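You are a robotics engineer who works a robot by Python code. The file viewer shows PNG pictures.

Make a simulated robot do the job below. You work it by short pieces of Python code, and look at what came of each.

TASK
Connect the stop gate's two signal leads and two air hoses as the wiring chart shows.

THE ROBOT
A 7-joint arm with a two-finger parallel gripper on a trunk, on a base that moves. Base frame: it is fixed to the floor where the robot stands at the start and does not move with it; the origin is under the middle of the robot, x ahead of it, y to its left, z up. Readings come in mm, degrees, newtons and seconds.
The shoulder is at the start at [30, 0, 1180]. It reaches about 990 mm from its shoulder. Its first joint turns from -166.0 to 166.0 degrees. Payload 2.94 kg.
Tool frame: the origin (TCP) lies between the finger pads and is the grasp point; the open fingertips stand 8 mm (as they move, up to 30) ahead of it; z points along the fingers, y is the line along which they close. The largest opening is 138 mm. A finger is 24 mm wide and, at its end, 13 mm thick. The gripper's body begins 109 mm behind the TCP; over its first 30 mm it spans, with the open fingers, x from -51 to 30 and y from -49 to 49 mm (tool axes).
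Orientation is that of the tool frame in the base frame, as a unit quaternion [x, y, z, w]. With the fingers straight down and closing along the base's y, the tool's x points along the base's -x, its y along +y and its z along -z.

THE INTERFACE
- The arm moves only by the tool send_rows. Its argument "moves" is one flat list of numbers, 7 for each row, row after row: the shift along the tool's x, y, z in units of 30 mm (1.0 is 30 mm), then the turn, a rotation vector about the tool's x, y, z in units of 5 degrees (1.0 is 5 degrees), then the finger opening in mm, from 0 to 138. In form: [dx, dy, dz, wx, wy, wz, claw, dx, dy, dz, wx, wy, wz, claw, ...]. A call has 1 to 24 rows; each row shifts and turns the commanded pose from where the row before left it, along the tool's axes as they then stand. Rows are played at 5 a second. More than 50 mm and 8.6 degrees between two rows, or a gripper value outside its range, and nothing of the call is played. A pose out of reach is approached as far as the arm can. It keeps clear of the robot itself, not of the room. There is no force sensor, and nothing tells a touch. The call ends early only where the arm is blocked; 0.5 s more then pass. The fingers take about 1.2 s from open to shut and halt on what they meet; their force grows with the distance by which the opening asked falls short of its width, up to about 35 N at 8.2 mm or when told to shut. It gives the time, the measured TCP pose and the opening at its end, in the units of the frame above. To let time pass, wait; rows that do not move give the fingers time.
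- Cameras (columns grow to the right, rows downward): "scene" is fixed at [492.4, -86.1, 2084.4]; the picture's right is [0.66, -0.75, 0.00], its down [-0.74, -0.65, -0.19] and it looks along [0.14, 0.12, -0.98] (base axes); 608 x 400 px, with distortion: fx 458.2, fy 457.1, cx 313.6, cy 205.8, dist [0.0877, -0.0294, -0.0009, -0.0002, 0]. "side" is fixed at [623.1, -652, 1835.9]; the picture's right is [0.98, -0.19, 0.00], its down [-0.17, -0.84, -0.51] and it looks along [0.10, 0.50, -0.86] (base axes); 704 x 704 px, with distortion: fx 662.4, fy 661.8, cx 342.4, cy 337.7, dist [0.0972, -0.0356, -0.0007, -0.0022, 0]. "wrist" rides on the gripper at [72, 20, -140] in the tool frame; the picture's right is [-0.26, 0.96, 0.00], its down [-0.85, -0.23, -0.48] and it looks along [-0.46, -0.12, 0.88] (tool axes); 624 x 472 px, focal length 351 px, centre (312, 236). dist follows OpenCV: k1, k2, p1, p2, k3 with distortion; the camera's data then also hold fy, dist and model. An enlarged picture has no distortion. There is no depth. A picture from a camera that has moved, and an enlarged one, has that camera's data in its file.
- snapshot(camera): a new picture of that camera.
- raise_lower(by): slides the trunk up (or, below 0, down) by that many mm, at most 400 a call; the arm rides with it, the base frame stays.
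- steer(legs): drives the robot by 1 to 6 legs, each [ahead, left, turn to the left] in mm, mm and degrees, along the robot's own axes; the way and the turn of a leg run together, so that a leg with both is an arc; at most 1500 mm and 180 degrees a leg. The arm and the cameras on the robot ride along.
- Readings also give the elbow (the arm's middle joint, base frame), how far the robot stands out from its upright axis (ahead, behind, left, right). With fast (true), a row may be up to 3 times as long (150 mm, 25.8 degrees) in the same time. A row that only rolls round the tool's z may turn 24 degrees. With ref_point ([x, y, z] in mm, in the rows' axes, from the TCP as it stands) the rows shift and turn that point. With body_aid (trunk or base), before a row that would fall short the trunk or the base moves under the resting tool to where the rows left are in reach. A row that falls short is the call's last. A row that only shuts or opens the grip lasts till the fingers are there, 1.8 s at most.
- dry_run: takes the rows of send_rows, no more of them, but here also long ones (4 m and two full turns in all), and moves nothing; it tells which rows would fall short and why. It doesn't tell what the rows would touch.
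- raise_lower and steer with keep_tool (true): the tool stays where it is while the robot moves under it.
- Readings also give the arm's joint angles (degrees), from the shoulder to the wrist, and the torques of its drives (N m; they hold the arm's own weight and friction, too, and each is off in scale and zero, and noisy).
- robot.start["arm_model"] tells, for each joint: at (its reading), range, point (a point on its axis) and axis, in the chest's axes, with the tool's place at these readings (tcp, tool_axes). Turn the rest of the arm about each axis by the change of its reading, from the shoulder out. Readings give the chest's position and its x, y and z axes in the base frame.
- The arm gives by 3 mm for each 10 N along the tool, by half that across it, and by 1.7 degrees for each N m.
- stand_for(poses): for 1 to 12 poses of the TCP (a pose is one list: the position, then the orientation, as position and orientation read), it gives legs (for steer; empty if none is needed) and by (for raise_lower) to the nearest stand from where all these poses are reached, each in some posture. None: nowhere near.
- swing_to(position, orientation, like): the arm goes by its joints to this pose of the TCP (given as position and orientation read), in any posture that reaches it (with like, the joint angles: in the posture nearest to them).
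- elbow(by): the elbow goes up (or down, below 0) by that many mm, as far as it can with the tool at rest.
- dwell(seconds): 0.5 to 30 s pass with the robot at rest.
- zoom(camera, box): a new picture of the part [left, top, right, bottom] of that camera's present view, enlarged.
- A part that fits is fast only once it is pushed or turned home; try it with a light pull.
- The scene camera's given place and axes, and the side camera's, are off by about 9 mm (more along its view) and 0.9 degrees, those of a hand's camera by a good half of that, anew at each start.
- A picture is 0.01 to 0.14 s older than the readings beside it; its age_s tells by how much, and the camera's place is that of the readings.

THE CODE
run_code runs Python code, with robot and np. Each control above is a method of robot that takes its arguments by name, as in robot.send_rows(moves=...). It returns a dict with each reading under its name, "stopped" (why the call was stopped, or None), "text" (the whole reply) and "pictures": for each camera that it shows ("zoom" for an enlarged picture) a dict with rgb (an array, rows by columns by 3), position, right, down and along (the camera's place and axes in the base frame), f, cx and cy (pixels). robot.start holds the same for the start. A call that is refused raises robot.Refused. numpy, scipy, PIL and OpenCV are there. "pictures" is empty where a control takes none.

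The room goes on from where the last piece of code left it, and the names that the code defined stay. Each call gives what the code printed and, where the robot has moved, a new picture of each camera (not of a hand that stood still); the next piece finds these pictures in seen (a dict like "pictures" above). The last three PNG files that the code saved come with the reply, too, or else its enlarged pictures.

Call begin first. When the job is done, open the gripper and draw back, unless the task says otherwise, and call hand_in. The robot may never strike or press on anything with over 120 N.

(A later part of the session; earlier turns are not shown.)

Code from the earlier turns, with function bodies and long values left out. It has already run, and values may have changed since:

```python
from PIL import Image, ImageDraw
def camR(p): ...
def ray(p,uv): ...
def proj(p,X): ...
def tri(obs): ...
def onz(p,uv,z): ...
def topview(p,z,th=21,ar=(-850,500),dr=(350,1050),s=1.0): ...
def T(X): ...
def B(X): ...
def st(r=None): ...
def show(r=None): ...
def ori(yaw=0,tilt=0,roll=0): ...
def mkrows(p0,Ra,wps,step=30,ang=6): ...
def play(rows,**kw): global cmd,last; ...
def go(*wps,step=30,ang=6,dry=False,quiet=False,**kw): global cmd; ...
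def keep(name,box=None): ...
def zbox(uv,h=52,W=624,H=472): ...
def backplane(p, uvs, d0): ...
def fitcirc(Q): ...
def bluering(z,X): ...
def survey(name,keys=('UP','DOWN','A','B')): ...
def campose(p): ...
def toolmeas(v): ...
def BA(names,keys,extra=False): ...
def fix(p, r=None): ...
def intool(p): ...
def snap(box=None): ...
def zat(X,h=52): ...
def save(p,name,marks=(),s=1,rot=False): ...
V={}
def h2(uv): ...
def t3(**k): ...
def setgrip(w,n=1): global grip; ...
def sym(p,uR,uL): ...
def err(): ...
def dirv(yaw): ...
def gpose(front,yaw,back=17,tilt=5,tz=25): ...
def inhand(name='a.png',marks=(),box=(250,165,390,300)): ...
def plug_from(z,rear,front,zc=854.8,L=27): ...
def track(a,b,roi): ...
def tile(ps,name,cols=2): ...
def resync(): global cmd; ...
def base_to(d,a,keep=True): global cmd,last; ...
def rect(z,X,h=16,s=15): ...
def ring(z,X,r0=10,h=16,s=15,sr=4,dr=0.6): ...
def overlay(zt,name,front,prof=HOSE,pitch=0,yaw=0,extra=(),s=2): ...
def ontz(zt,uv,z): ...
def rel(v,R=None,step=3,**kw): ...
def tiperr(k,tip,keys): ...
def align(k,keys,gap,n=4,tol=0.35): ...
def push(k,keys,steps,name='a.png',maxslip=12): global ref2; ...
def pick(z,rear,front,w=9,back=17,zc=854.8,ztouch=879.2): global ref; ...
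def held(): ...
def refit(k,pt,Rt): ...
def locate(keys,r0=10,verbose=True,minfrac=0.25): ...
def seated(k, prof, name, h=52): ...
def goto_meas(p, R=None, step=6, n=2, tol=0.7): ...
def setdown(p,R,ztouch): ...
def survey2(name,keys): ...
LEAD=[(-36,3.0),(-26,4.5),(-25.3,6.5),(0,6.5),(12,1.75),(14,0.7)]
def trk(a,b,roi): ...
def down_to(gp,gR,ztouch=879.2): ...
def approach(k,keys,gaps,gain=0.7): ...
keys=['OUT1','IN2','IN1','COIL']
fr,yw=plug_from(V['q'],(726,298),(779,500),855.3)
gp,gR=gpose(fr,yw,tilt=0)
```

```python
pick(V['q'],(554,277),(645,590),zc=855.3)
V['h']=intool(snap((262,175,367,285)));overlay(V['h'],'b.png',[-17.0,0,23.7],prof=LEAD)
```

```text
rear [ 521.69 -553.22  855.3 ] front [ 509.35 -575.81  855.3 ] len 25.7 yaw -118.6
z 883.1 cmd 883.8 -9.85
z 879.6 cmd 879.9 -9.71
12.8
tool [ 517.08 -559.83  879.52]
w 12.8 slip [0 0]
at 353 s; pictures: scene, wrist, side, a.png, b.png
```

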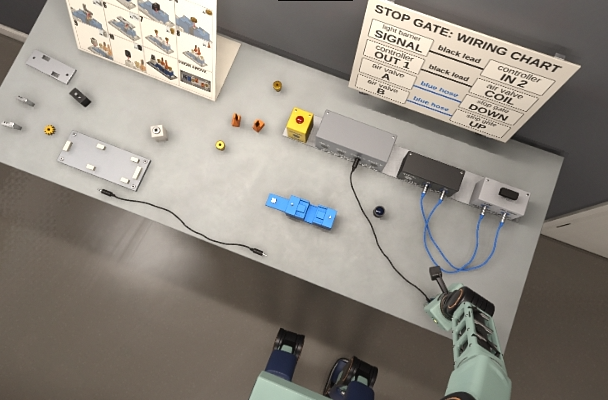

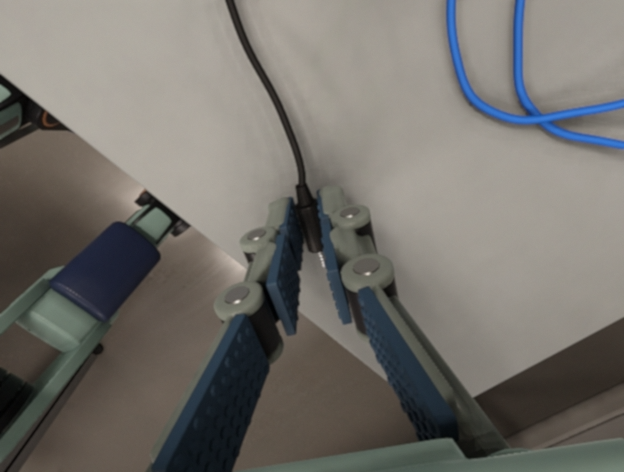

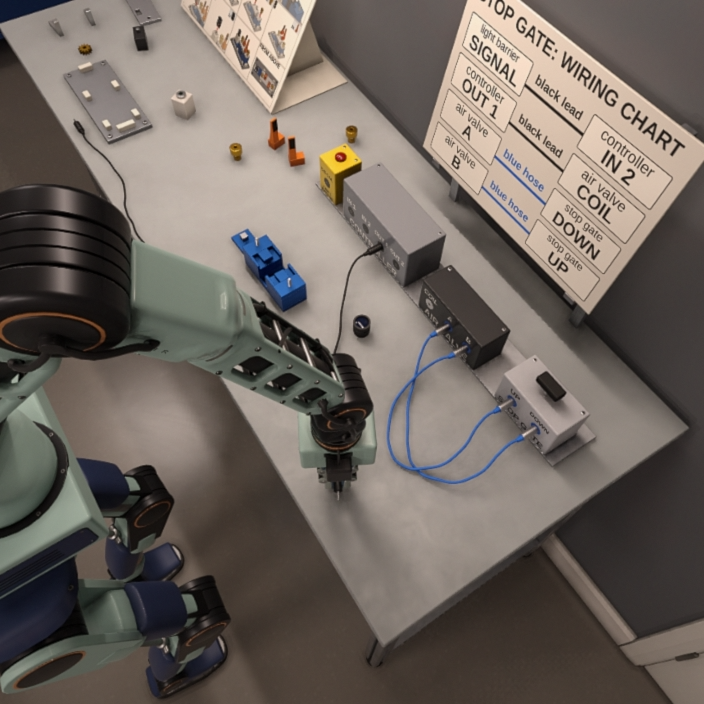

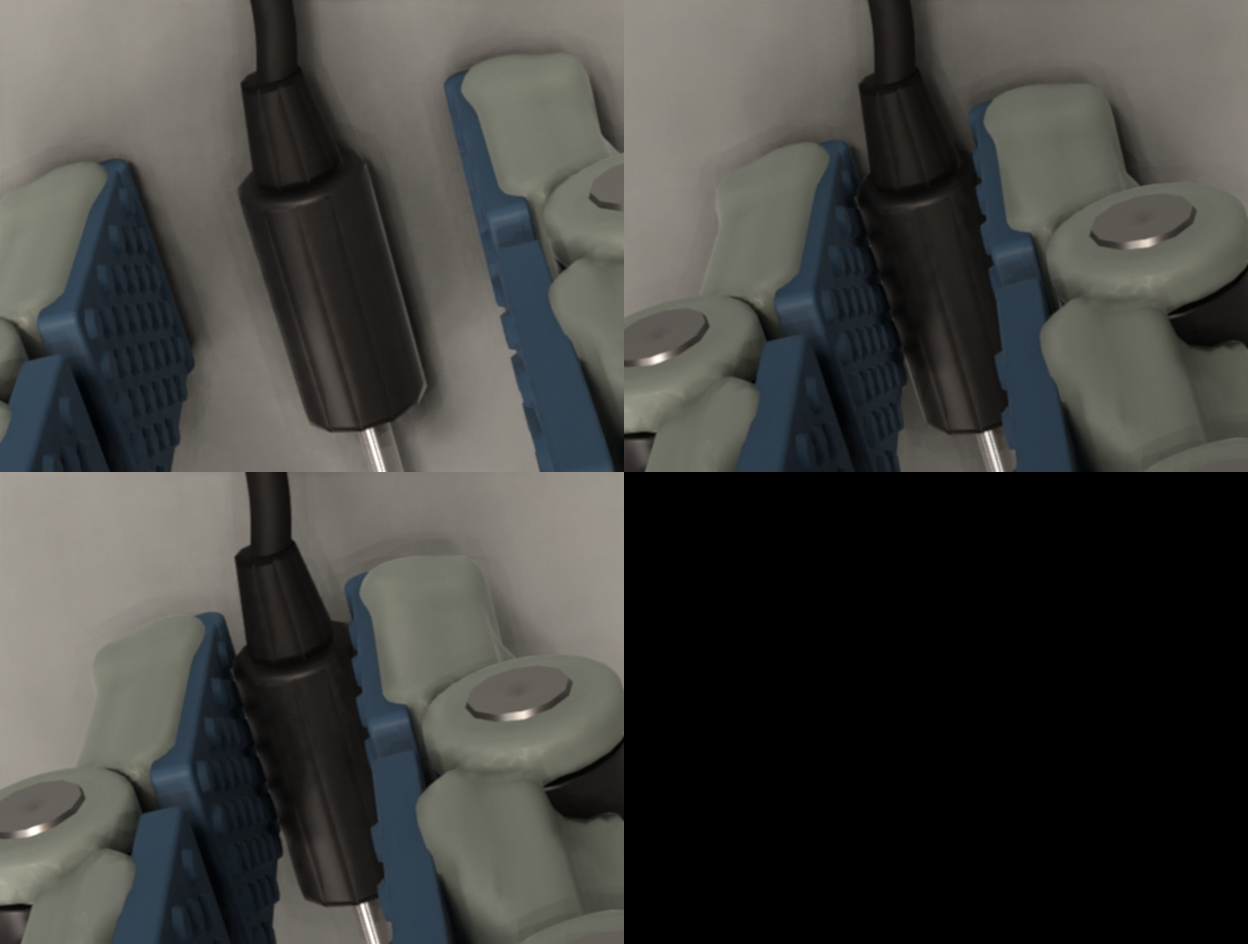

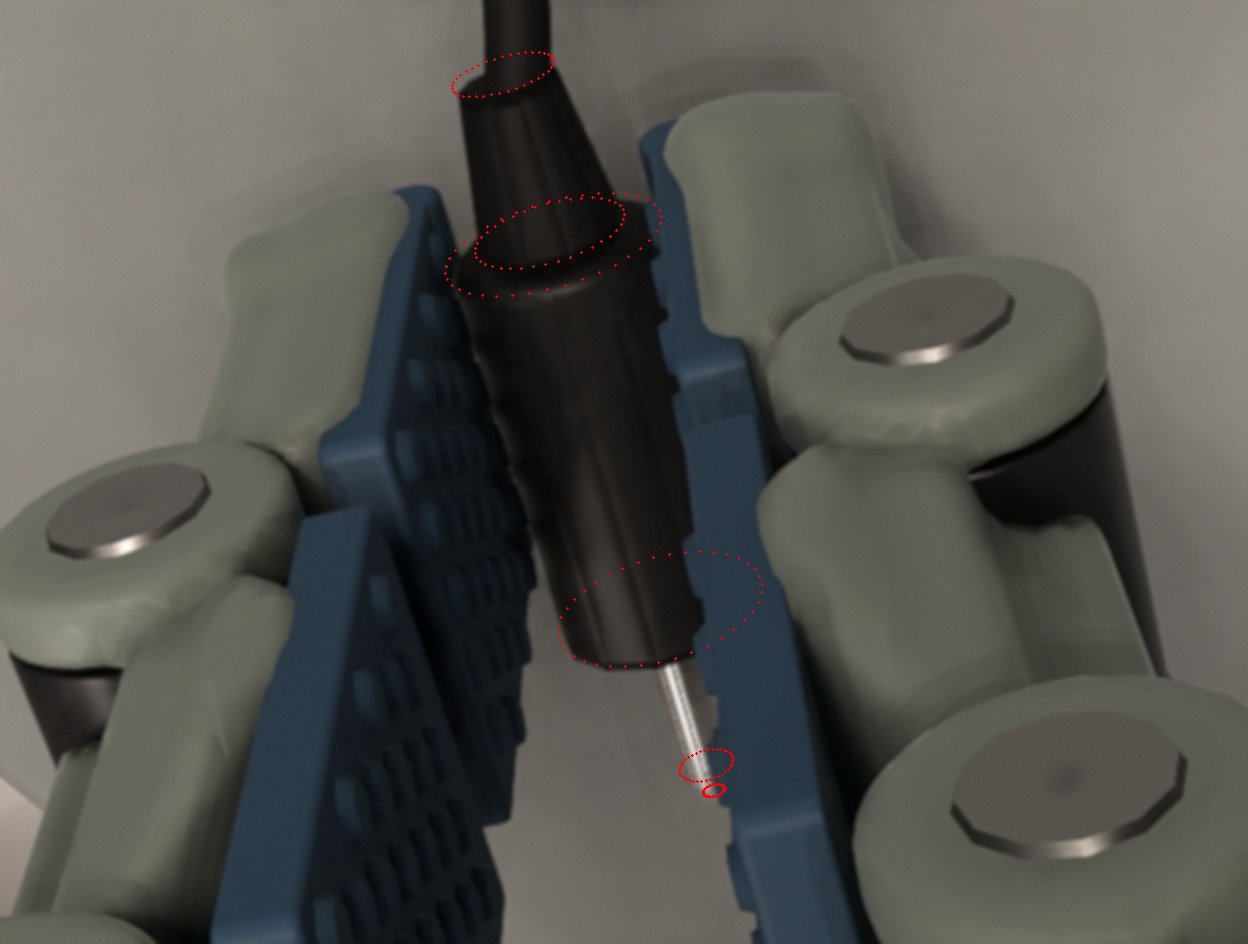

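```python
go(([535,-550,935],ori(-105,0)),([565,-525,955],ori(-80,0)),([620,-470,965],ori(-48,0)),step=12,ang=5);held()
s1=robot.snapshot(camera='side')['pictures']['side'];Image.fromarray(s1['rgb']).save('a.png')
go(([690,-418,960],ori(-15,0)),([735,-392,940],ori(0,0)),([745,-390.8,918.5],ori(0,0)),step=12,ang=5);held()
```

```text
t 357.0 tcp [ 618.05 -470.76  963.9 ] x [-0.67  0.74 -0.  ] z [-0.   -0.01 -1.  ] w 12.8 J [37.6, 35.3, 34.5, 106.6, -27.3, 46.5, 59.4] base [ 121.86 -381.83] 21.0 trunk [-399.0, 55.0] stop None
w 12.8 boot shift px [1 0]
t 360.4 tcp [ 744.   -390.99  917.6 ] x [-1.  0.  0.] z [ 0.  0. -1.] w 13.3 J [24.7, 57.3, 40.2, 78.7, -39.7, 58.3, 23.6] base [ 121.76 -381.8 ] 21.0 trunk [-399.0, 55.0] stop None
w 13.3 boot shift px [1 0]
at 360 s; pictures: scene, wrist, side, a.png
```

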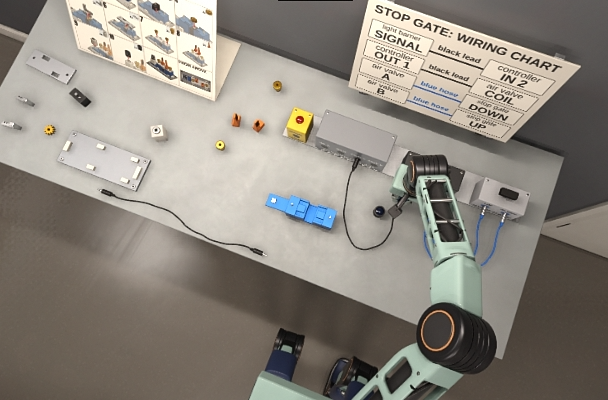

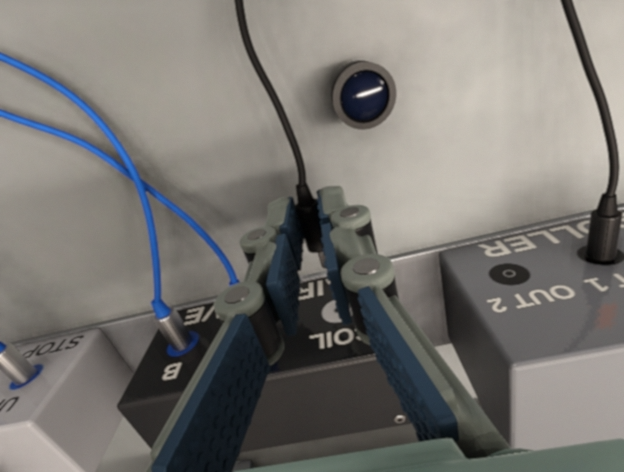

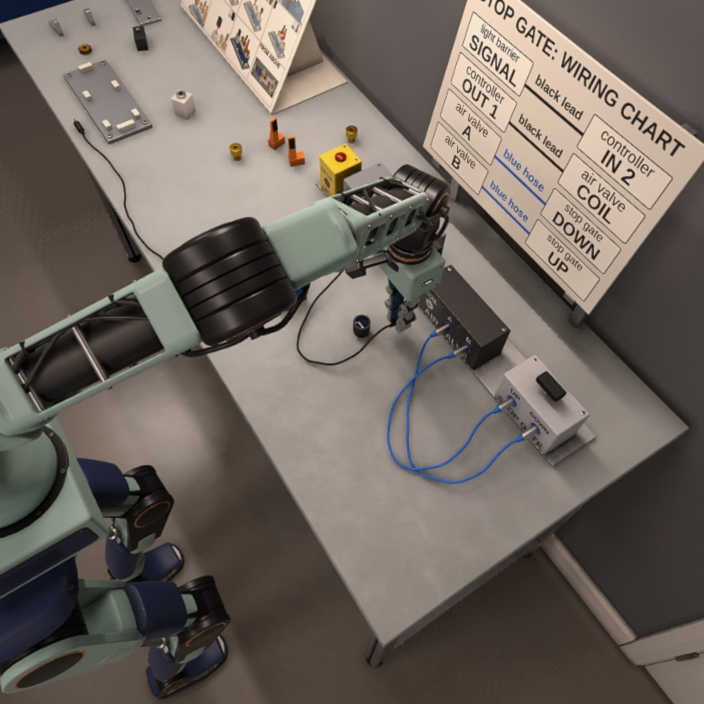

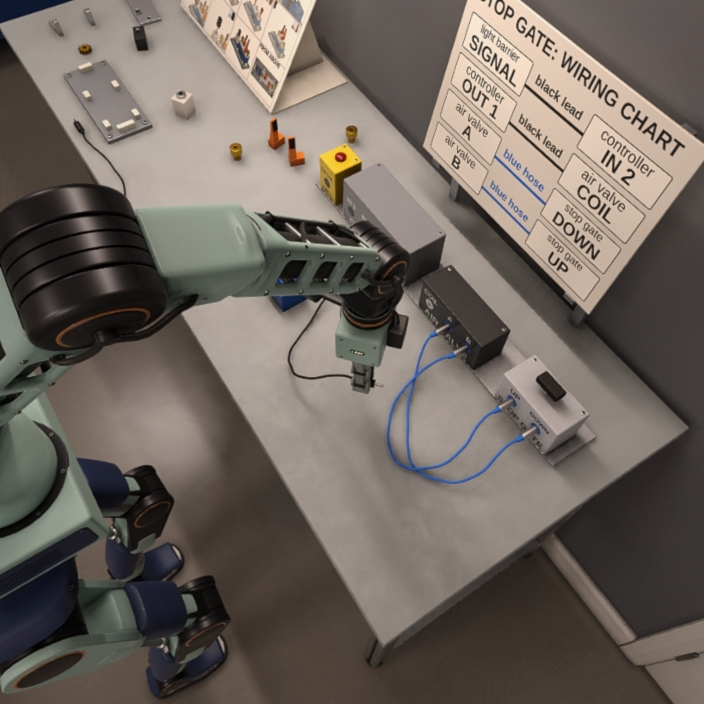

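```python
tip=[-31.4,0.1,23.7];keys=['COIL','OUT2','B']
e,s_=approach('COIL',keys,[12,8,5,3,1.5])
z=intool(snap((275,205,365,295)));overlay(z,'a.png',[-17.4,0.1,23.7],prof=LEAD,extra=[(s_,10),(s_,2.15)])
```

```text
COIL [0.   0.46 0.08] 10.173 0.024 0.48
   OUT2 [0.   0.51 0.05] 10.033 0.024 0.9
   B [0.   0.57 0.06] 10.133 0.026 0.74
tcp [ 744.51 -390.96  918.17] cmd [ 745.  -390.8  918.5] socket-tip [31.32  0.25 -0.07]
cmd [ 764.32 -390.55  918.43] socket-tip [11.94 -0.59 -0.28] rot [ 0.   -0.19 -0.28]
cmd [ 768.25 -390.96  918.23] socket-tip [ 8.3   1.16 -0.79] rot [-0.02 -0.27 -0.26]
cmd [ 771.55 -390.15  917.68] socket-tip [ 4.93 -0.3   1.03] rot [-0.01 -0.24 -0.31]
cmd [ 773.48 -390.36  918.4 ] socket-tip [3.16 0.84 0.72] rot [ 0.01 -0.31 -0.24]
cmd [ 775.14 -389.77  918.9 ] socket-tip [ 1.32  0.02 -0.09] rot [-0.06 -0.18 -0.29]
at 365 s; pictures: scene, wrist, side, a.png
```

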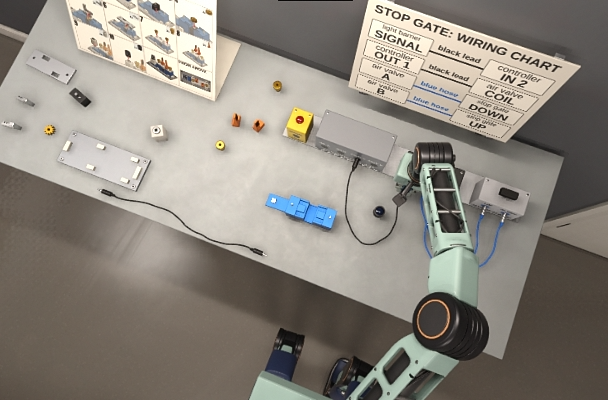

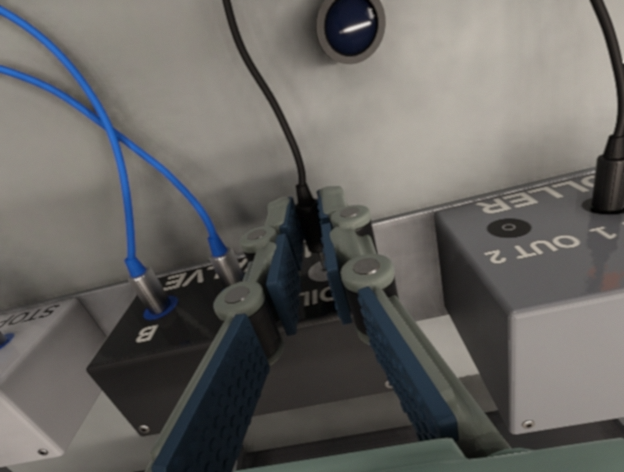

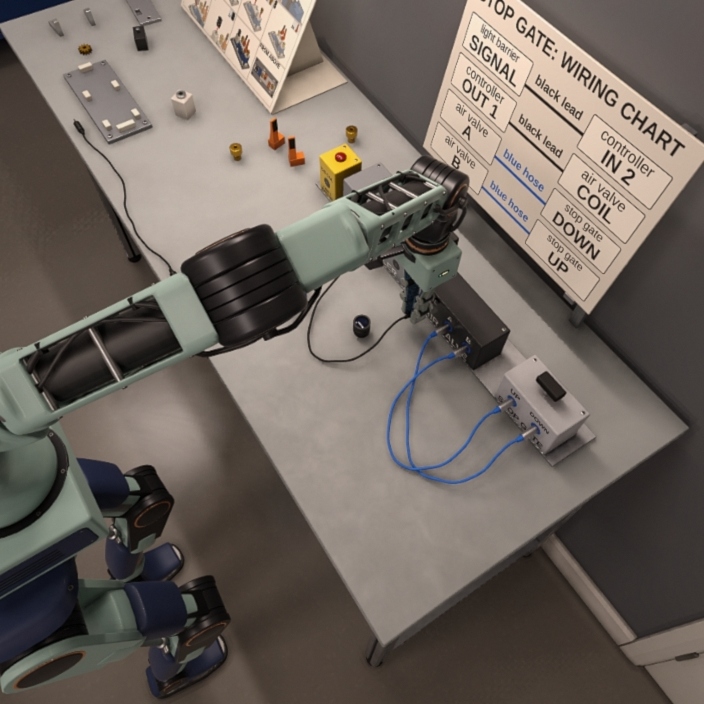

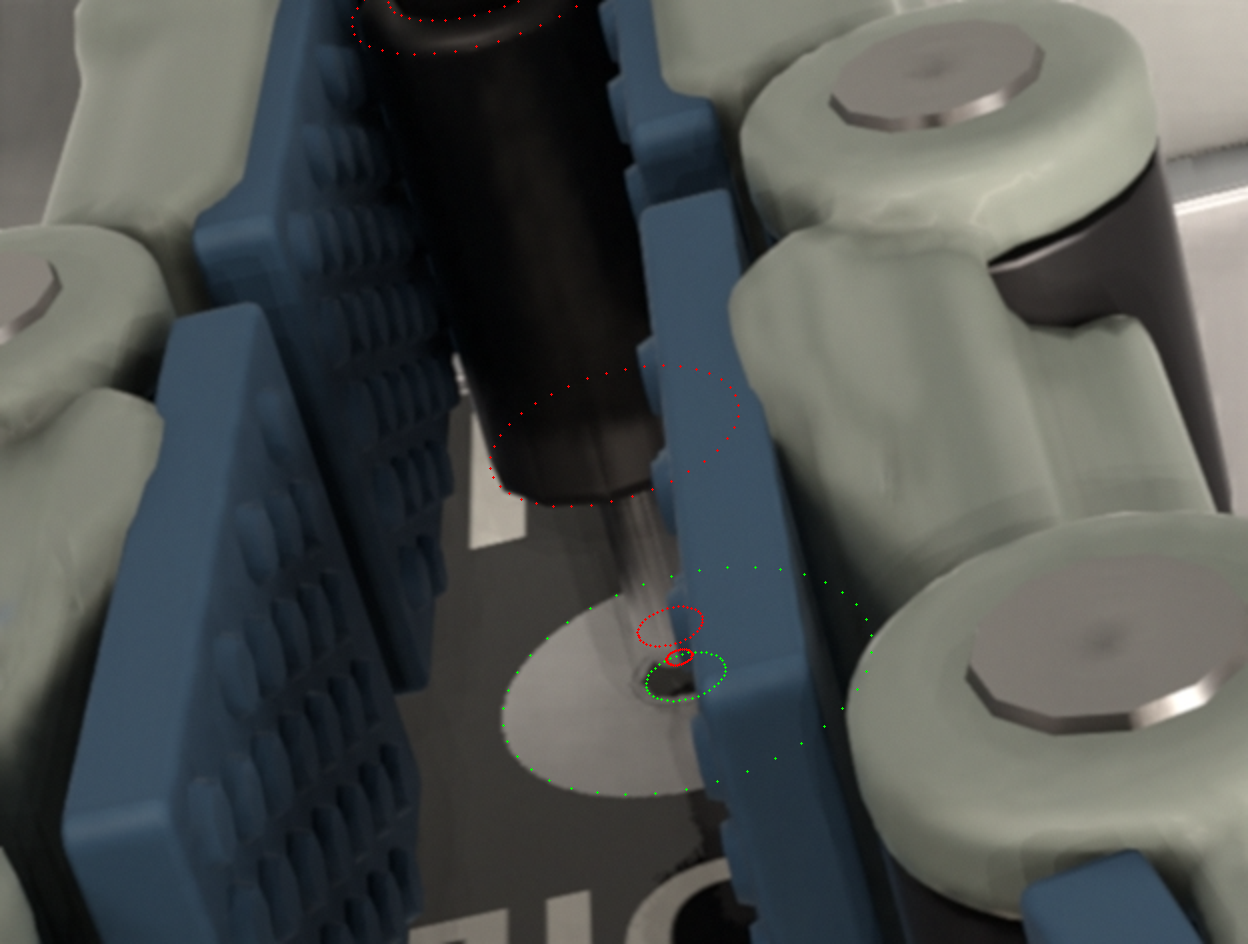

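```python
push('COIL',keys,[1.8,1.5,2,2],name='b.png')
e,_=tiperr('COIL',tip,keys)
if e[0]<-3:
    print(setgrip(6,2));push('COIL',keys,[2,2,2,2,2,2,2,1.5],maxslip=5)
```

```text
cmd [ 776.94 -389.77  918.9 ] tcp [ 776.09 -390.36  918.35] socket-tip [-0.31 -0.29 -0.31] slip px [0 0] w 12.8 tq [-0.47, -14.11, 4.93, -5.2, 0.08, 0.02, -0.03]
cmd [ 778.44 -389.77  918.9 ] tcp [ 778.04 -390.52  917.82] socket-tip [-2.23 -0.17  0.26] slip px [0 0] w 12.8 tq [-0.21, -14.82, 4.99, -5.28, -0.13, -0.1, 0.03]
cmd [ 780.44 -389.77  918.9 ] tcp [ 779.92 -390.65  918.03] socket-tip [-3.98 -0.11  0.23] slip px [0 0] w 12.8 tq [0.36, -15.38, 5.18, -6.91, -0.62, -0.65, -0.01]
cmd [ 782.44 -389.77  918.9 ] tcp [ 780.68 -390.6   918.02] socket-tip [-4.73 -0.14  0.25] slip px [0 0] w 12.8 tq [0.18, -15.68, 5.11, -7.07, -0.68, -0.92, 0.01]
   COIL [ 0.   -0.53  1.56] 9.941 0.024 0.45
   OUT2 [ 0.   -1.24  1.66] 9.927 0.029 0.82
   B [0.   0.26 1.31] 10.056 0.026 0.72
tcp [ 780.68 -390.61  918.03] cmd [ 782.44 -389.77  918.9 ] socket-tip [-4.72 -0.14  0.24]
12.8
cmd [ 784.44 -389.77  918.9 ] tcp [ 783.1  -390.8   917.92] socket-tip [-7.21 -0.06  0.27] slip px [0 0] w 12.8 tq [-0.52, -15.23, 5.08, -5.89, -0.49, -0.87, 0.05]
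cmd [ 786.44 -389.77  918.9 ] tcp [ 784.02 -390.71  918.01] socket-tip [-8.07 -0.06  0.26] slip px [0 0] w 12.8 tq [-1.59, -15.41, 5.68, -6.86, -0.28, -1.53, -0.03]
cmd [ 788.44 -389.77  918.9 ] tcp [ 784.49 -390.79  918.02] socket-tip [-8.53 -0.05  0.25] slip px [0 0] w 12.8 tq [-0.69, -15.71, 5.49, -7.86, -0.92, -1.8, -0.01]
cmd [ 790.44 -389.77  918.9 ] tcp [ 785.55 -390.73  918.15] socket-tip [-9.46 -0.06  0.3 ] slip px [0 0] w 12.8 tq [-1.76, -15.96, 5.92, -8.45, -0.81, -2.56, -0.05]
cmd [ 792.44 -389.77  918.9 ] tcp [ 788.9  -390.54  918.05] socket-tip [-12.86  -0.12   0.32] slip px [0 0] w 12.8 tq [-0.38, -15.74, 5.12, -7.45, -1.14, -2.31, 0.05]
cmd [ 794.44 -389.77  918.9 ] tcp [ 790.12 -390.64  918.13] socket-tip [-14.05  -0.09   0.3 ] slip px [0 0] w 12.8 tq [-0.27, -15.94, 5.43, -8.4, -1.34, -2.48, 0.0]
cmd [ 796.44 -389.77  918.9 ] tcp [ 790.24 -390.64  918.1 ] socket-tip [-14.07  -0.07   0.44] slip px [0 0] w 12.8 tq [-0.66, -16.46, 5.43, -9.62, -1.67, -3.43, -0.01]
cmd [ 797.94 -389.77  918.9 ] tcp [ 790.3  -390.64  918.2 ] socket-tip [-14.09  -0.05   0.4 ] slip px [0 0] w 12.8 tq [-1.06, -16.19, 5.45, -9.83, -1.84, -4.07, -0.02]
at 372 s; pictures: scene, wrist, side, b.png, a.png
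```

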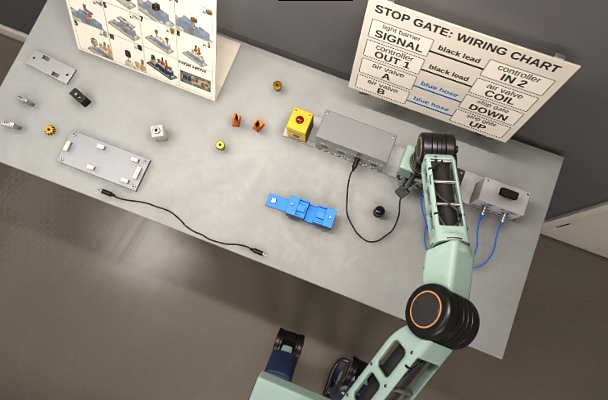

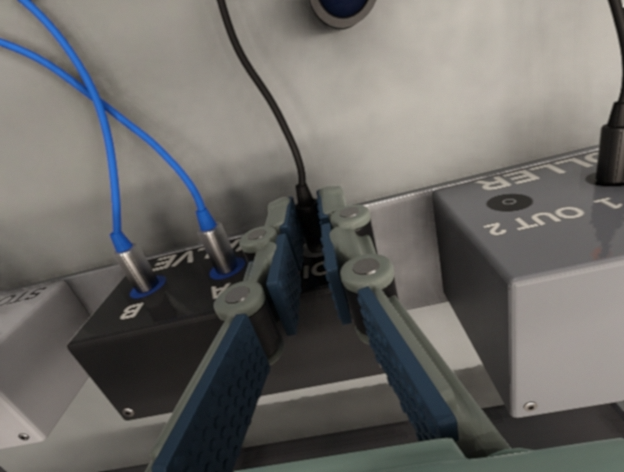

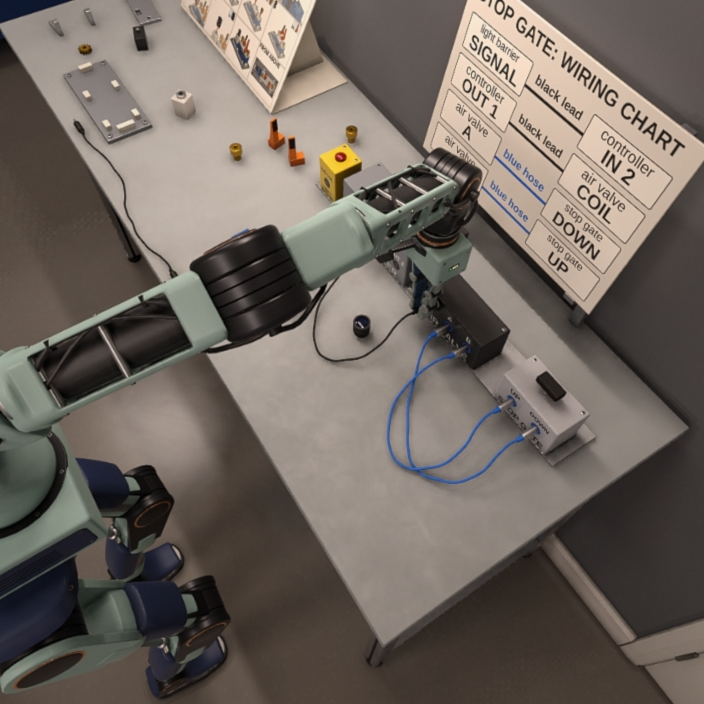

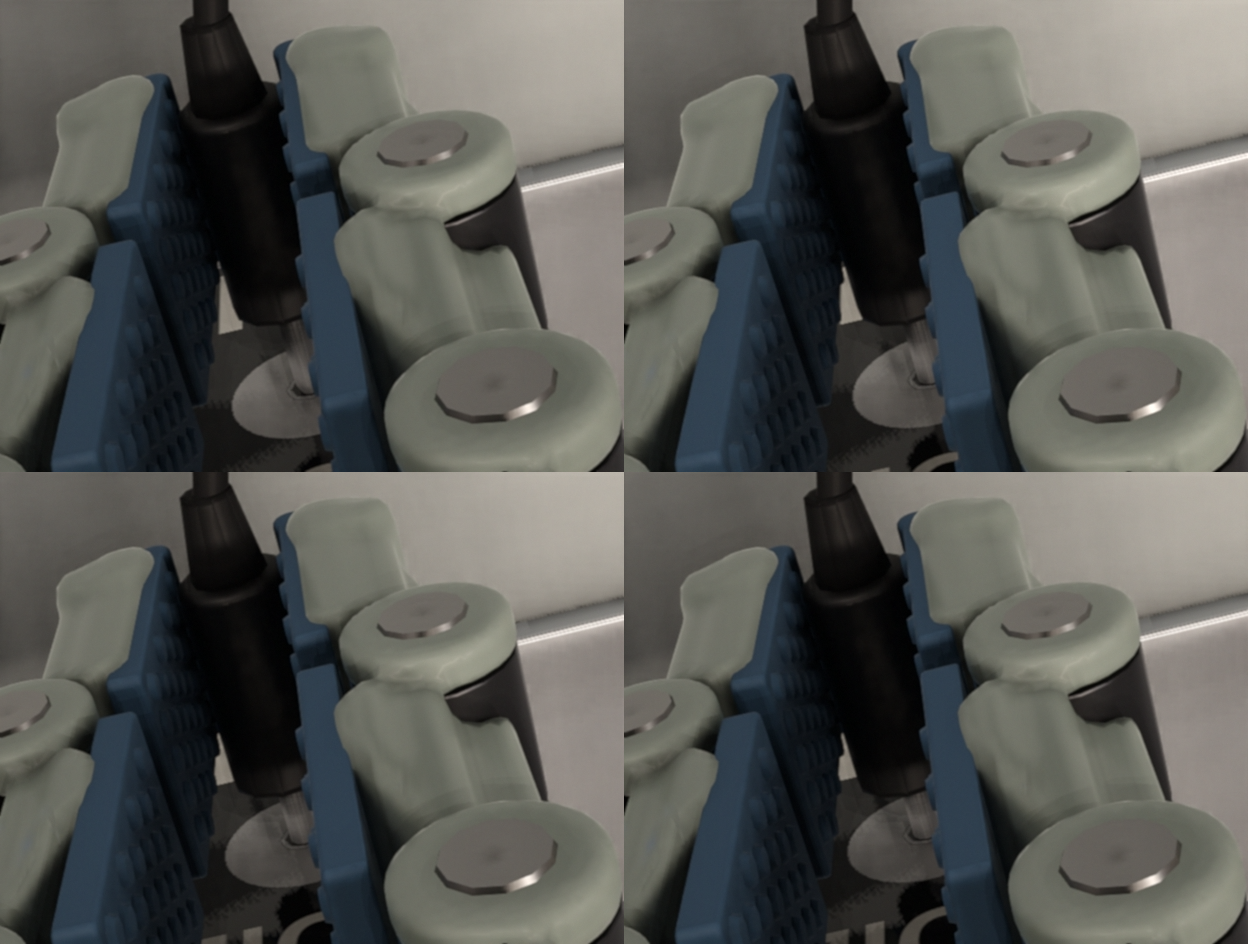

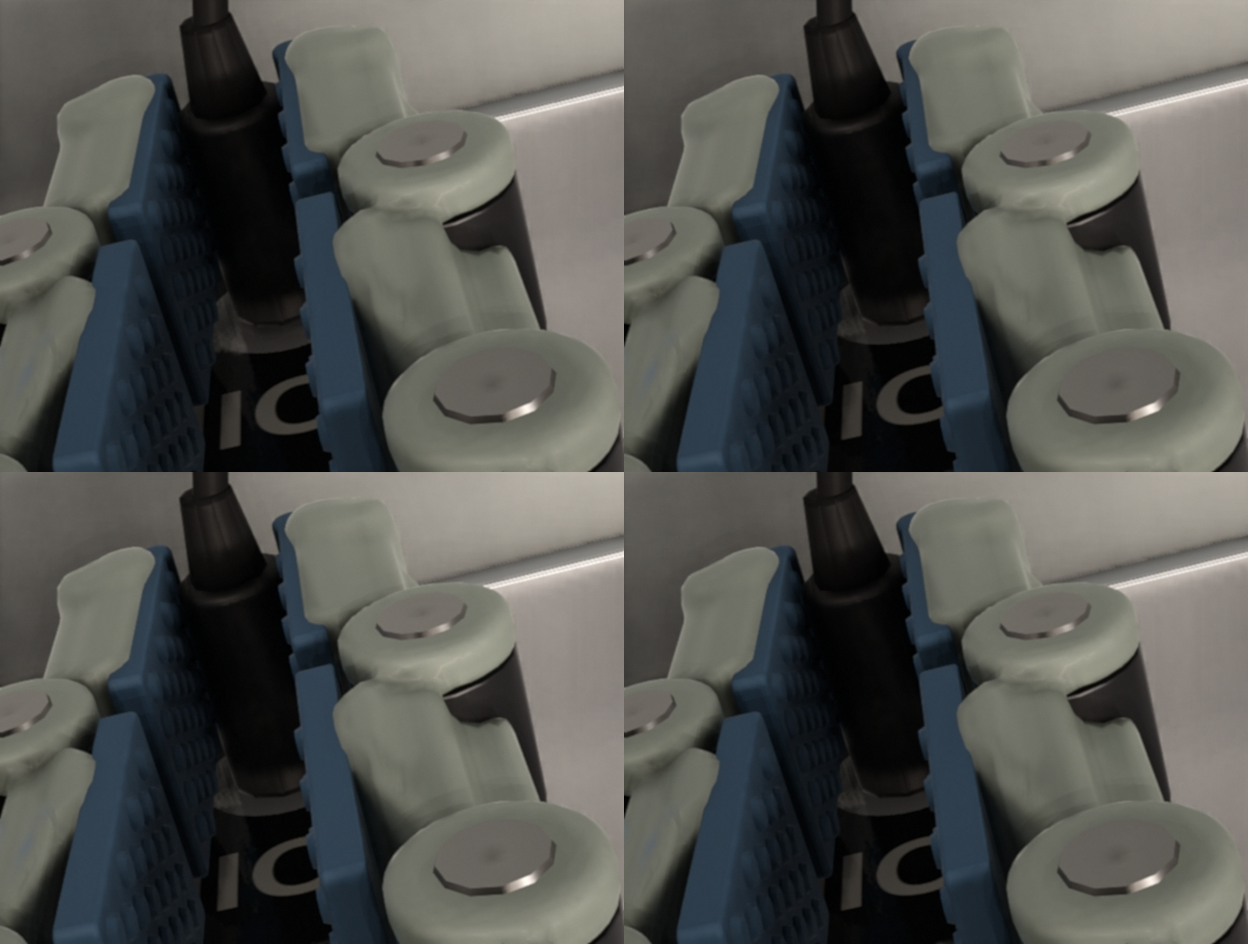

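```python
push('COIL',keys,[-7.5,-2.7,2.7],maxslip=30,name='c.png')
setgrip(25,2)
rel([-6,0,0]);rel([-10,0,60],step=12);setgrip(44)
seated('COIL',LEAD,'b.png')
setgrip(28)
go(([620,-280,1010],ori(-30,0)))
base_to(120,-100)
go(([485,-75,960],ori(-90,0)),([480,-72,905],ori(-90,0)))
V['q']=snap((230,130,400,280));save(V['q'],'a.png',s=2)
```

```text
cmd [ 790.44 -389.77  918.9 ] tcp [ 790.05 -390.72  917.72] socket-tip [-14.16   0.     0.47] slip px [0 0] w 12.8 tq [0.49, -15.4, 5.07, -5.69, -0.3, -0.28, 0.08]
cmd [ 787.74 -389.77  918.9 ] tcp [ 789.79 -390.76  917.52] socket-tip [-14.09   0.04   0.4 ] slip px [0 0] w 12.8 tq [0.36, -14.47, 4.61, -3.63, 0.67, 1.28, 0.05]
cmd [ 790.44 -389.77  918.9 ] tcp [ 789.93 -390.68  917.72] socket-tip [-14.09  -0.02   0.4 ] slip px [0 0] w 12.8 tq [-0.71, -15.25, 4.8, -5.42, 0.21, 0.18, -0.02]
COIL [ 0.    0.52 -0.45] 10.305183855012437 0.04760157843745575 0.725
t 381.1 tcp [ 618.62 -278.39 1010.4 ] x [-0.87  0.5   0.  ] z [ 0.  0. -1.] w 27.6 J [20.0, 33.0, 42.3, 104.4, -27.3, 53.3, 64.6] base [ 121.86 -381.83] 21.0 trunk [-399.0, 55.0] stop None
t 387.2 tcp [ 616.97 -283.53 1010.7 ] x [-0.86  0.5   0.  ] z [-0.  0. -1.] w 27.6 J [50.3, 35.6, 39.8, 99.0, -26.9, 55.4, 30.0] base [ 117.9  -101.38] 20.8 trunk [-399.0, 54.0] stop None
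t 390.1 tcp [479.46 -73.08 904.7 ] x [ 0.  1. -0.] z [-0. -0. -1.] w 27.6 J [14.1, 26.0, 21.7, 135.4, -25.2, 22.5, 118.8] base [ 117.9  -101.38] 20.8 trunk [-399.0, 54.0] stop None
at 390 s; pictures: scene, wrist, side, c.png, b.png, a.png
```

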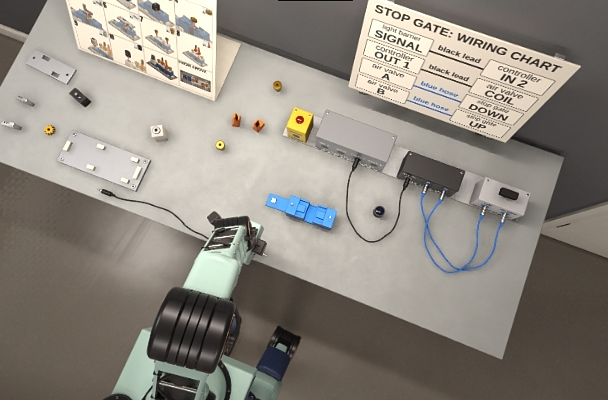

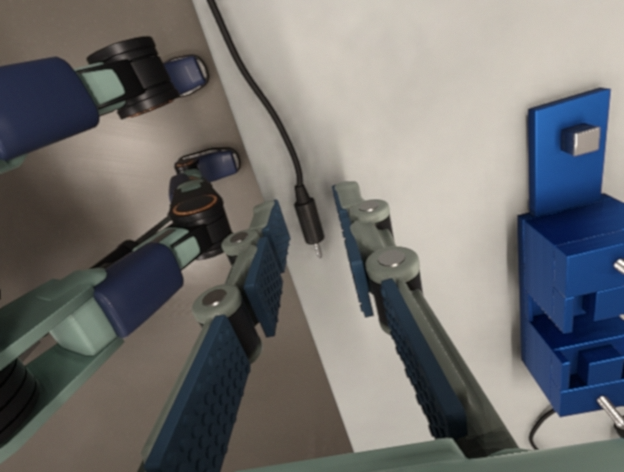

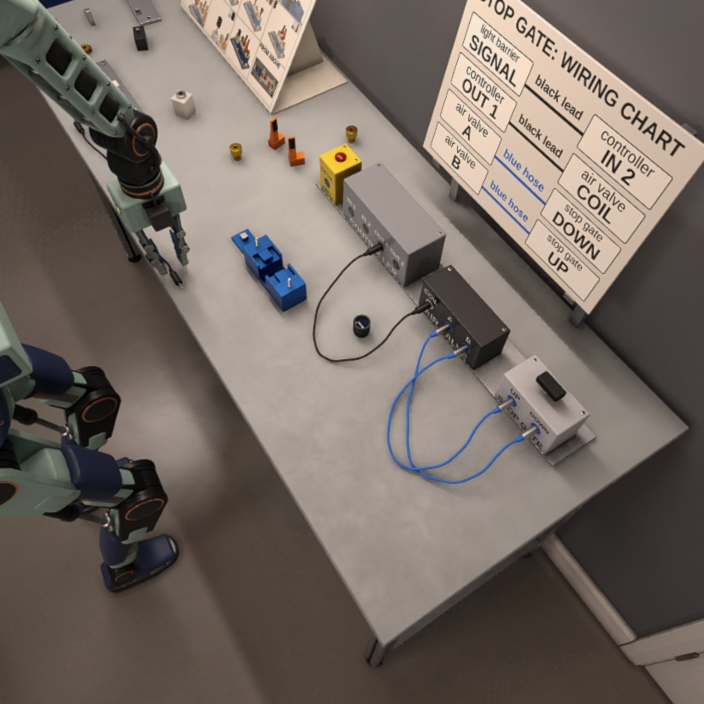

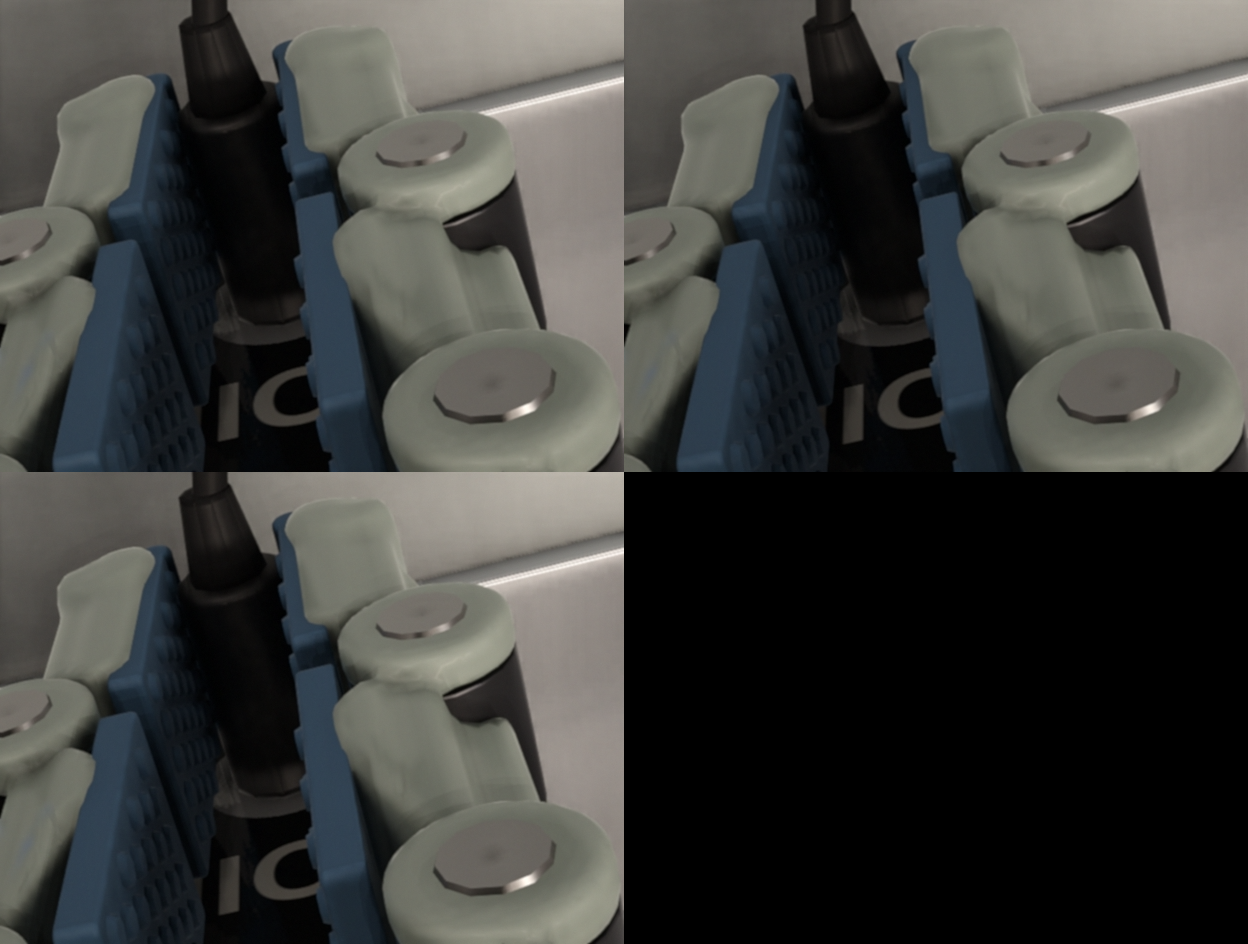

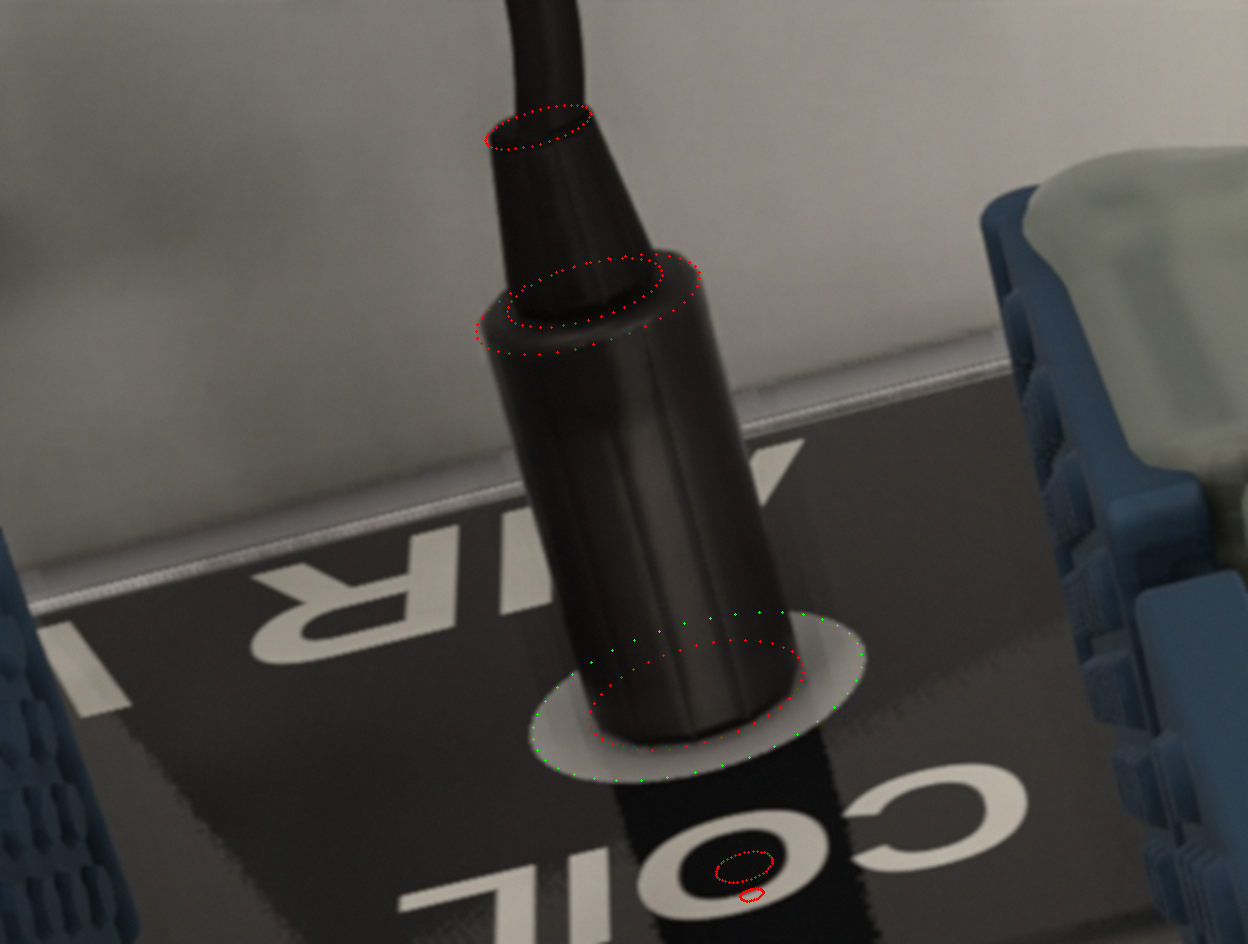

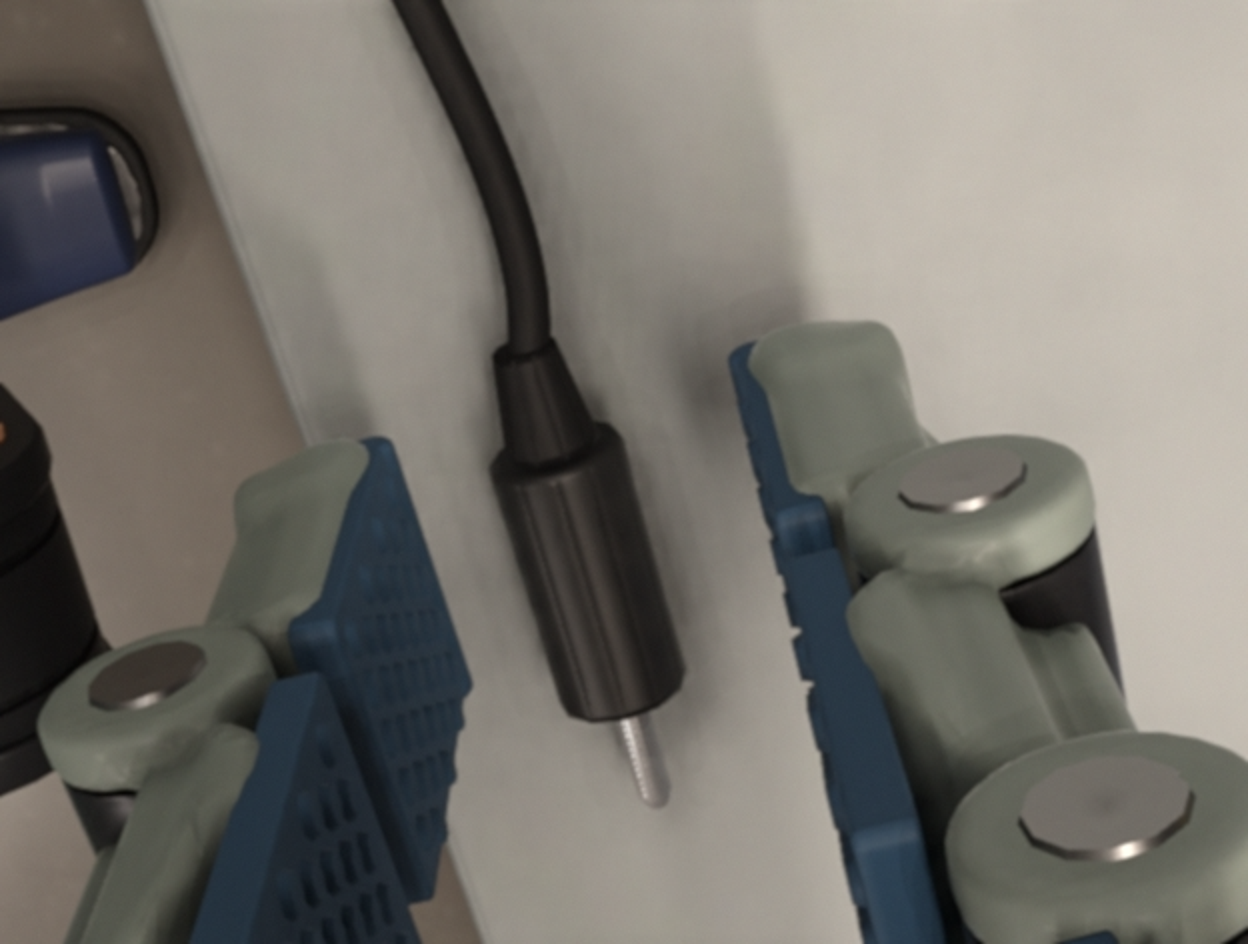

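```python
fr,yw=plug_from(V['q'],(557,451),(622,686),855.3)
gp,gR=gpose(fr,yw,tilt=0);go((gp+[0,0,22],gR),quiet=True)
z=V['q'].copy();z['tool']=snap()['tool']
pick(z,(557,451),(622,686),zc=855.3)
V['h']=intool(snap((262,175,367,285)));overlay(V['h'],'b.png',[-17.0,0,23.7],prof=LEAD)
```

```text
rear [475.65 -72.73 855.3 ] front [475.19 -98.06 855.3 ] len 25.3 yaw -91.0
rear [475.65 -72.73 855.3 ] front [475.19 -98.06 855.3 ] len 25.3 yaw -91.0
z 883.0 cmd 883.8 -8.33
z 879.4 cmd 880.0 -8.2
13.4
tool [476.66 -81.48 879.27]
w 12.8 slip [0 0]
at 395 s; pictures: scene, wrist, side, a.png, b.png
```

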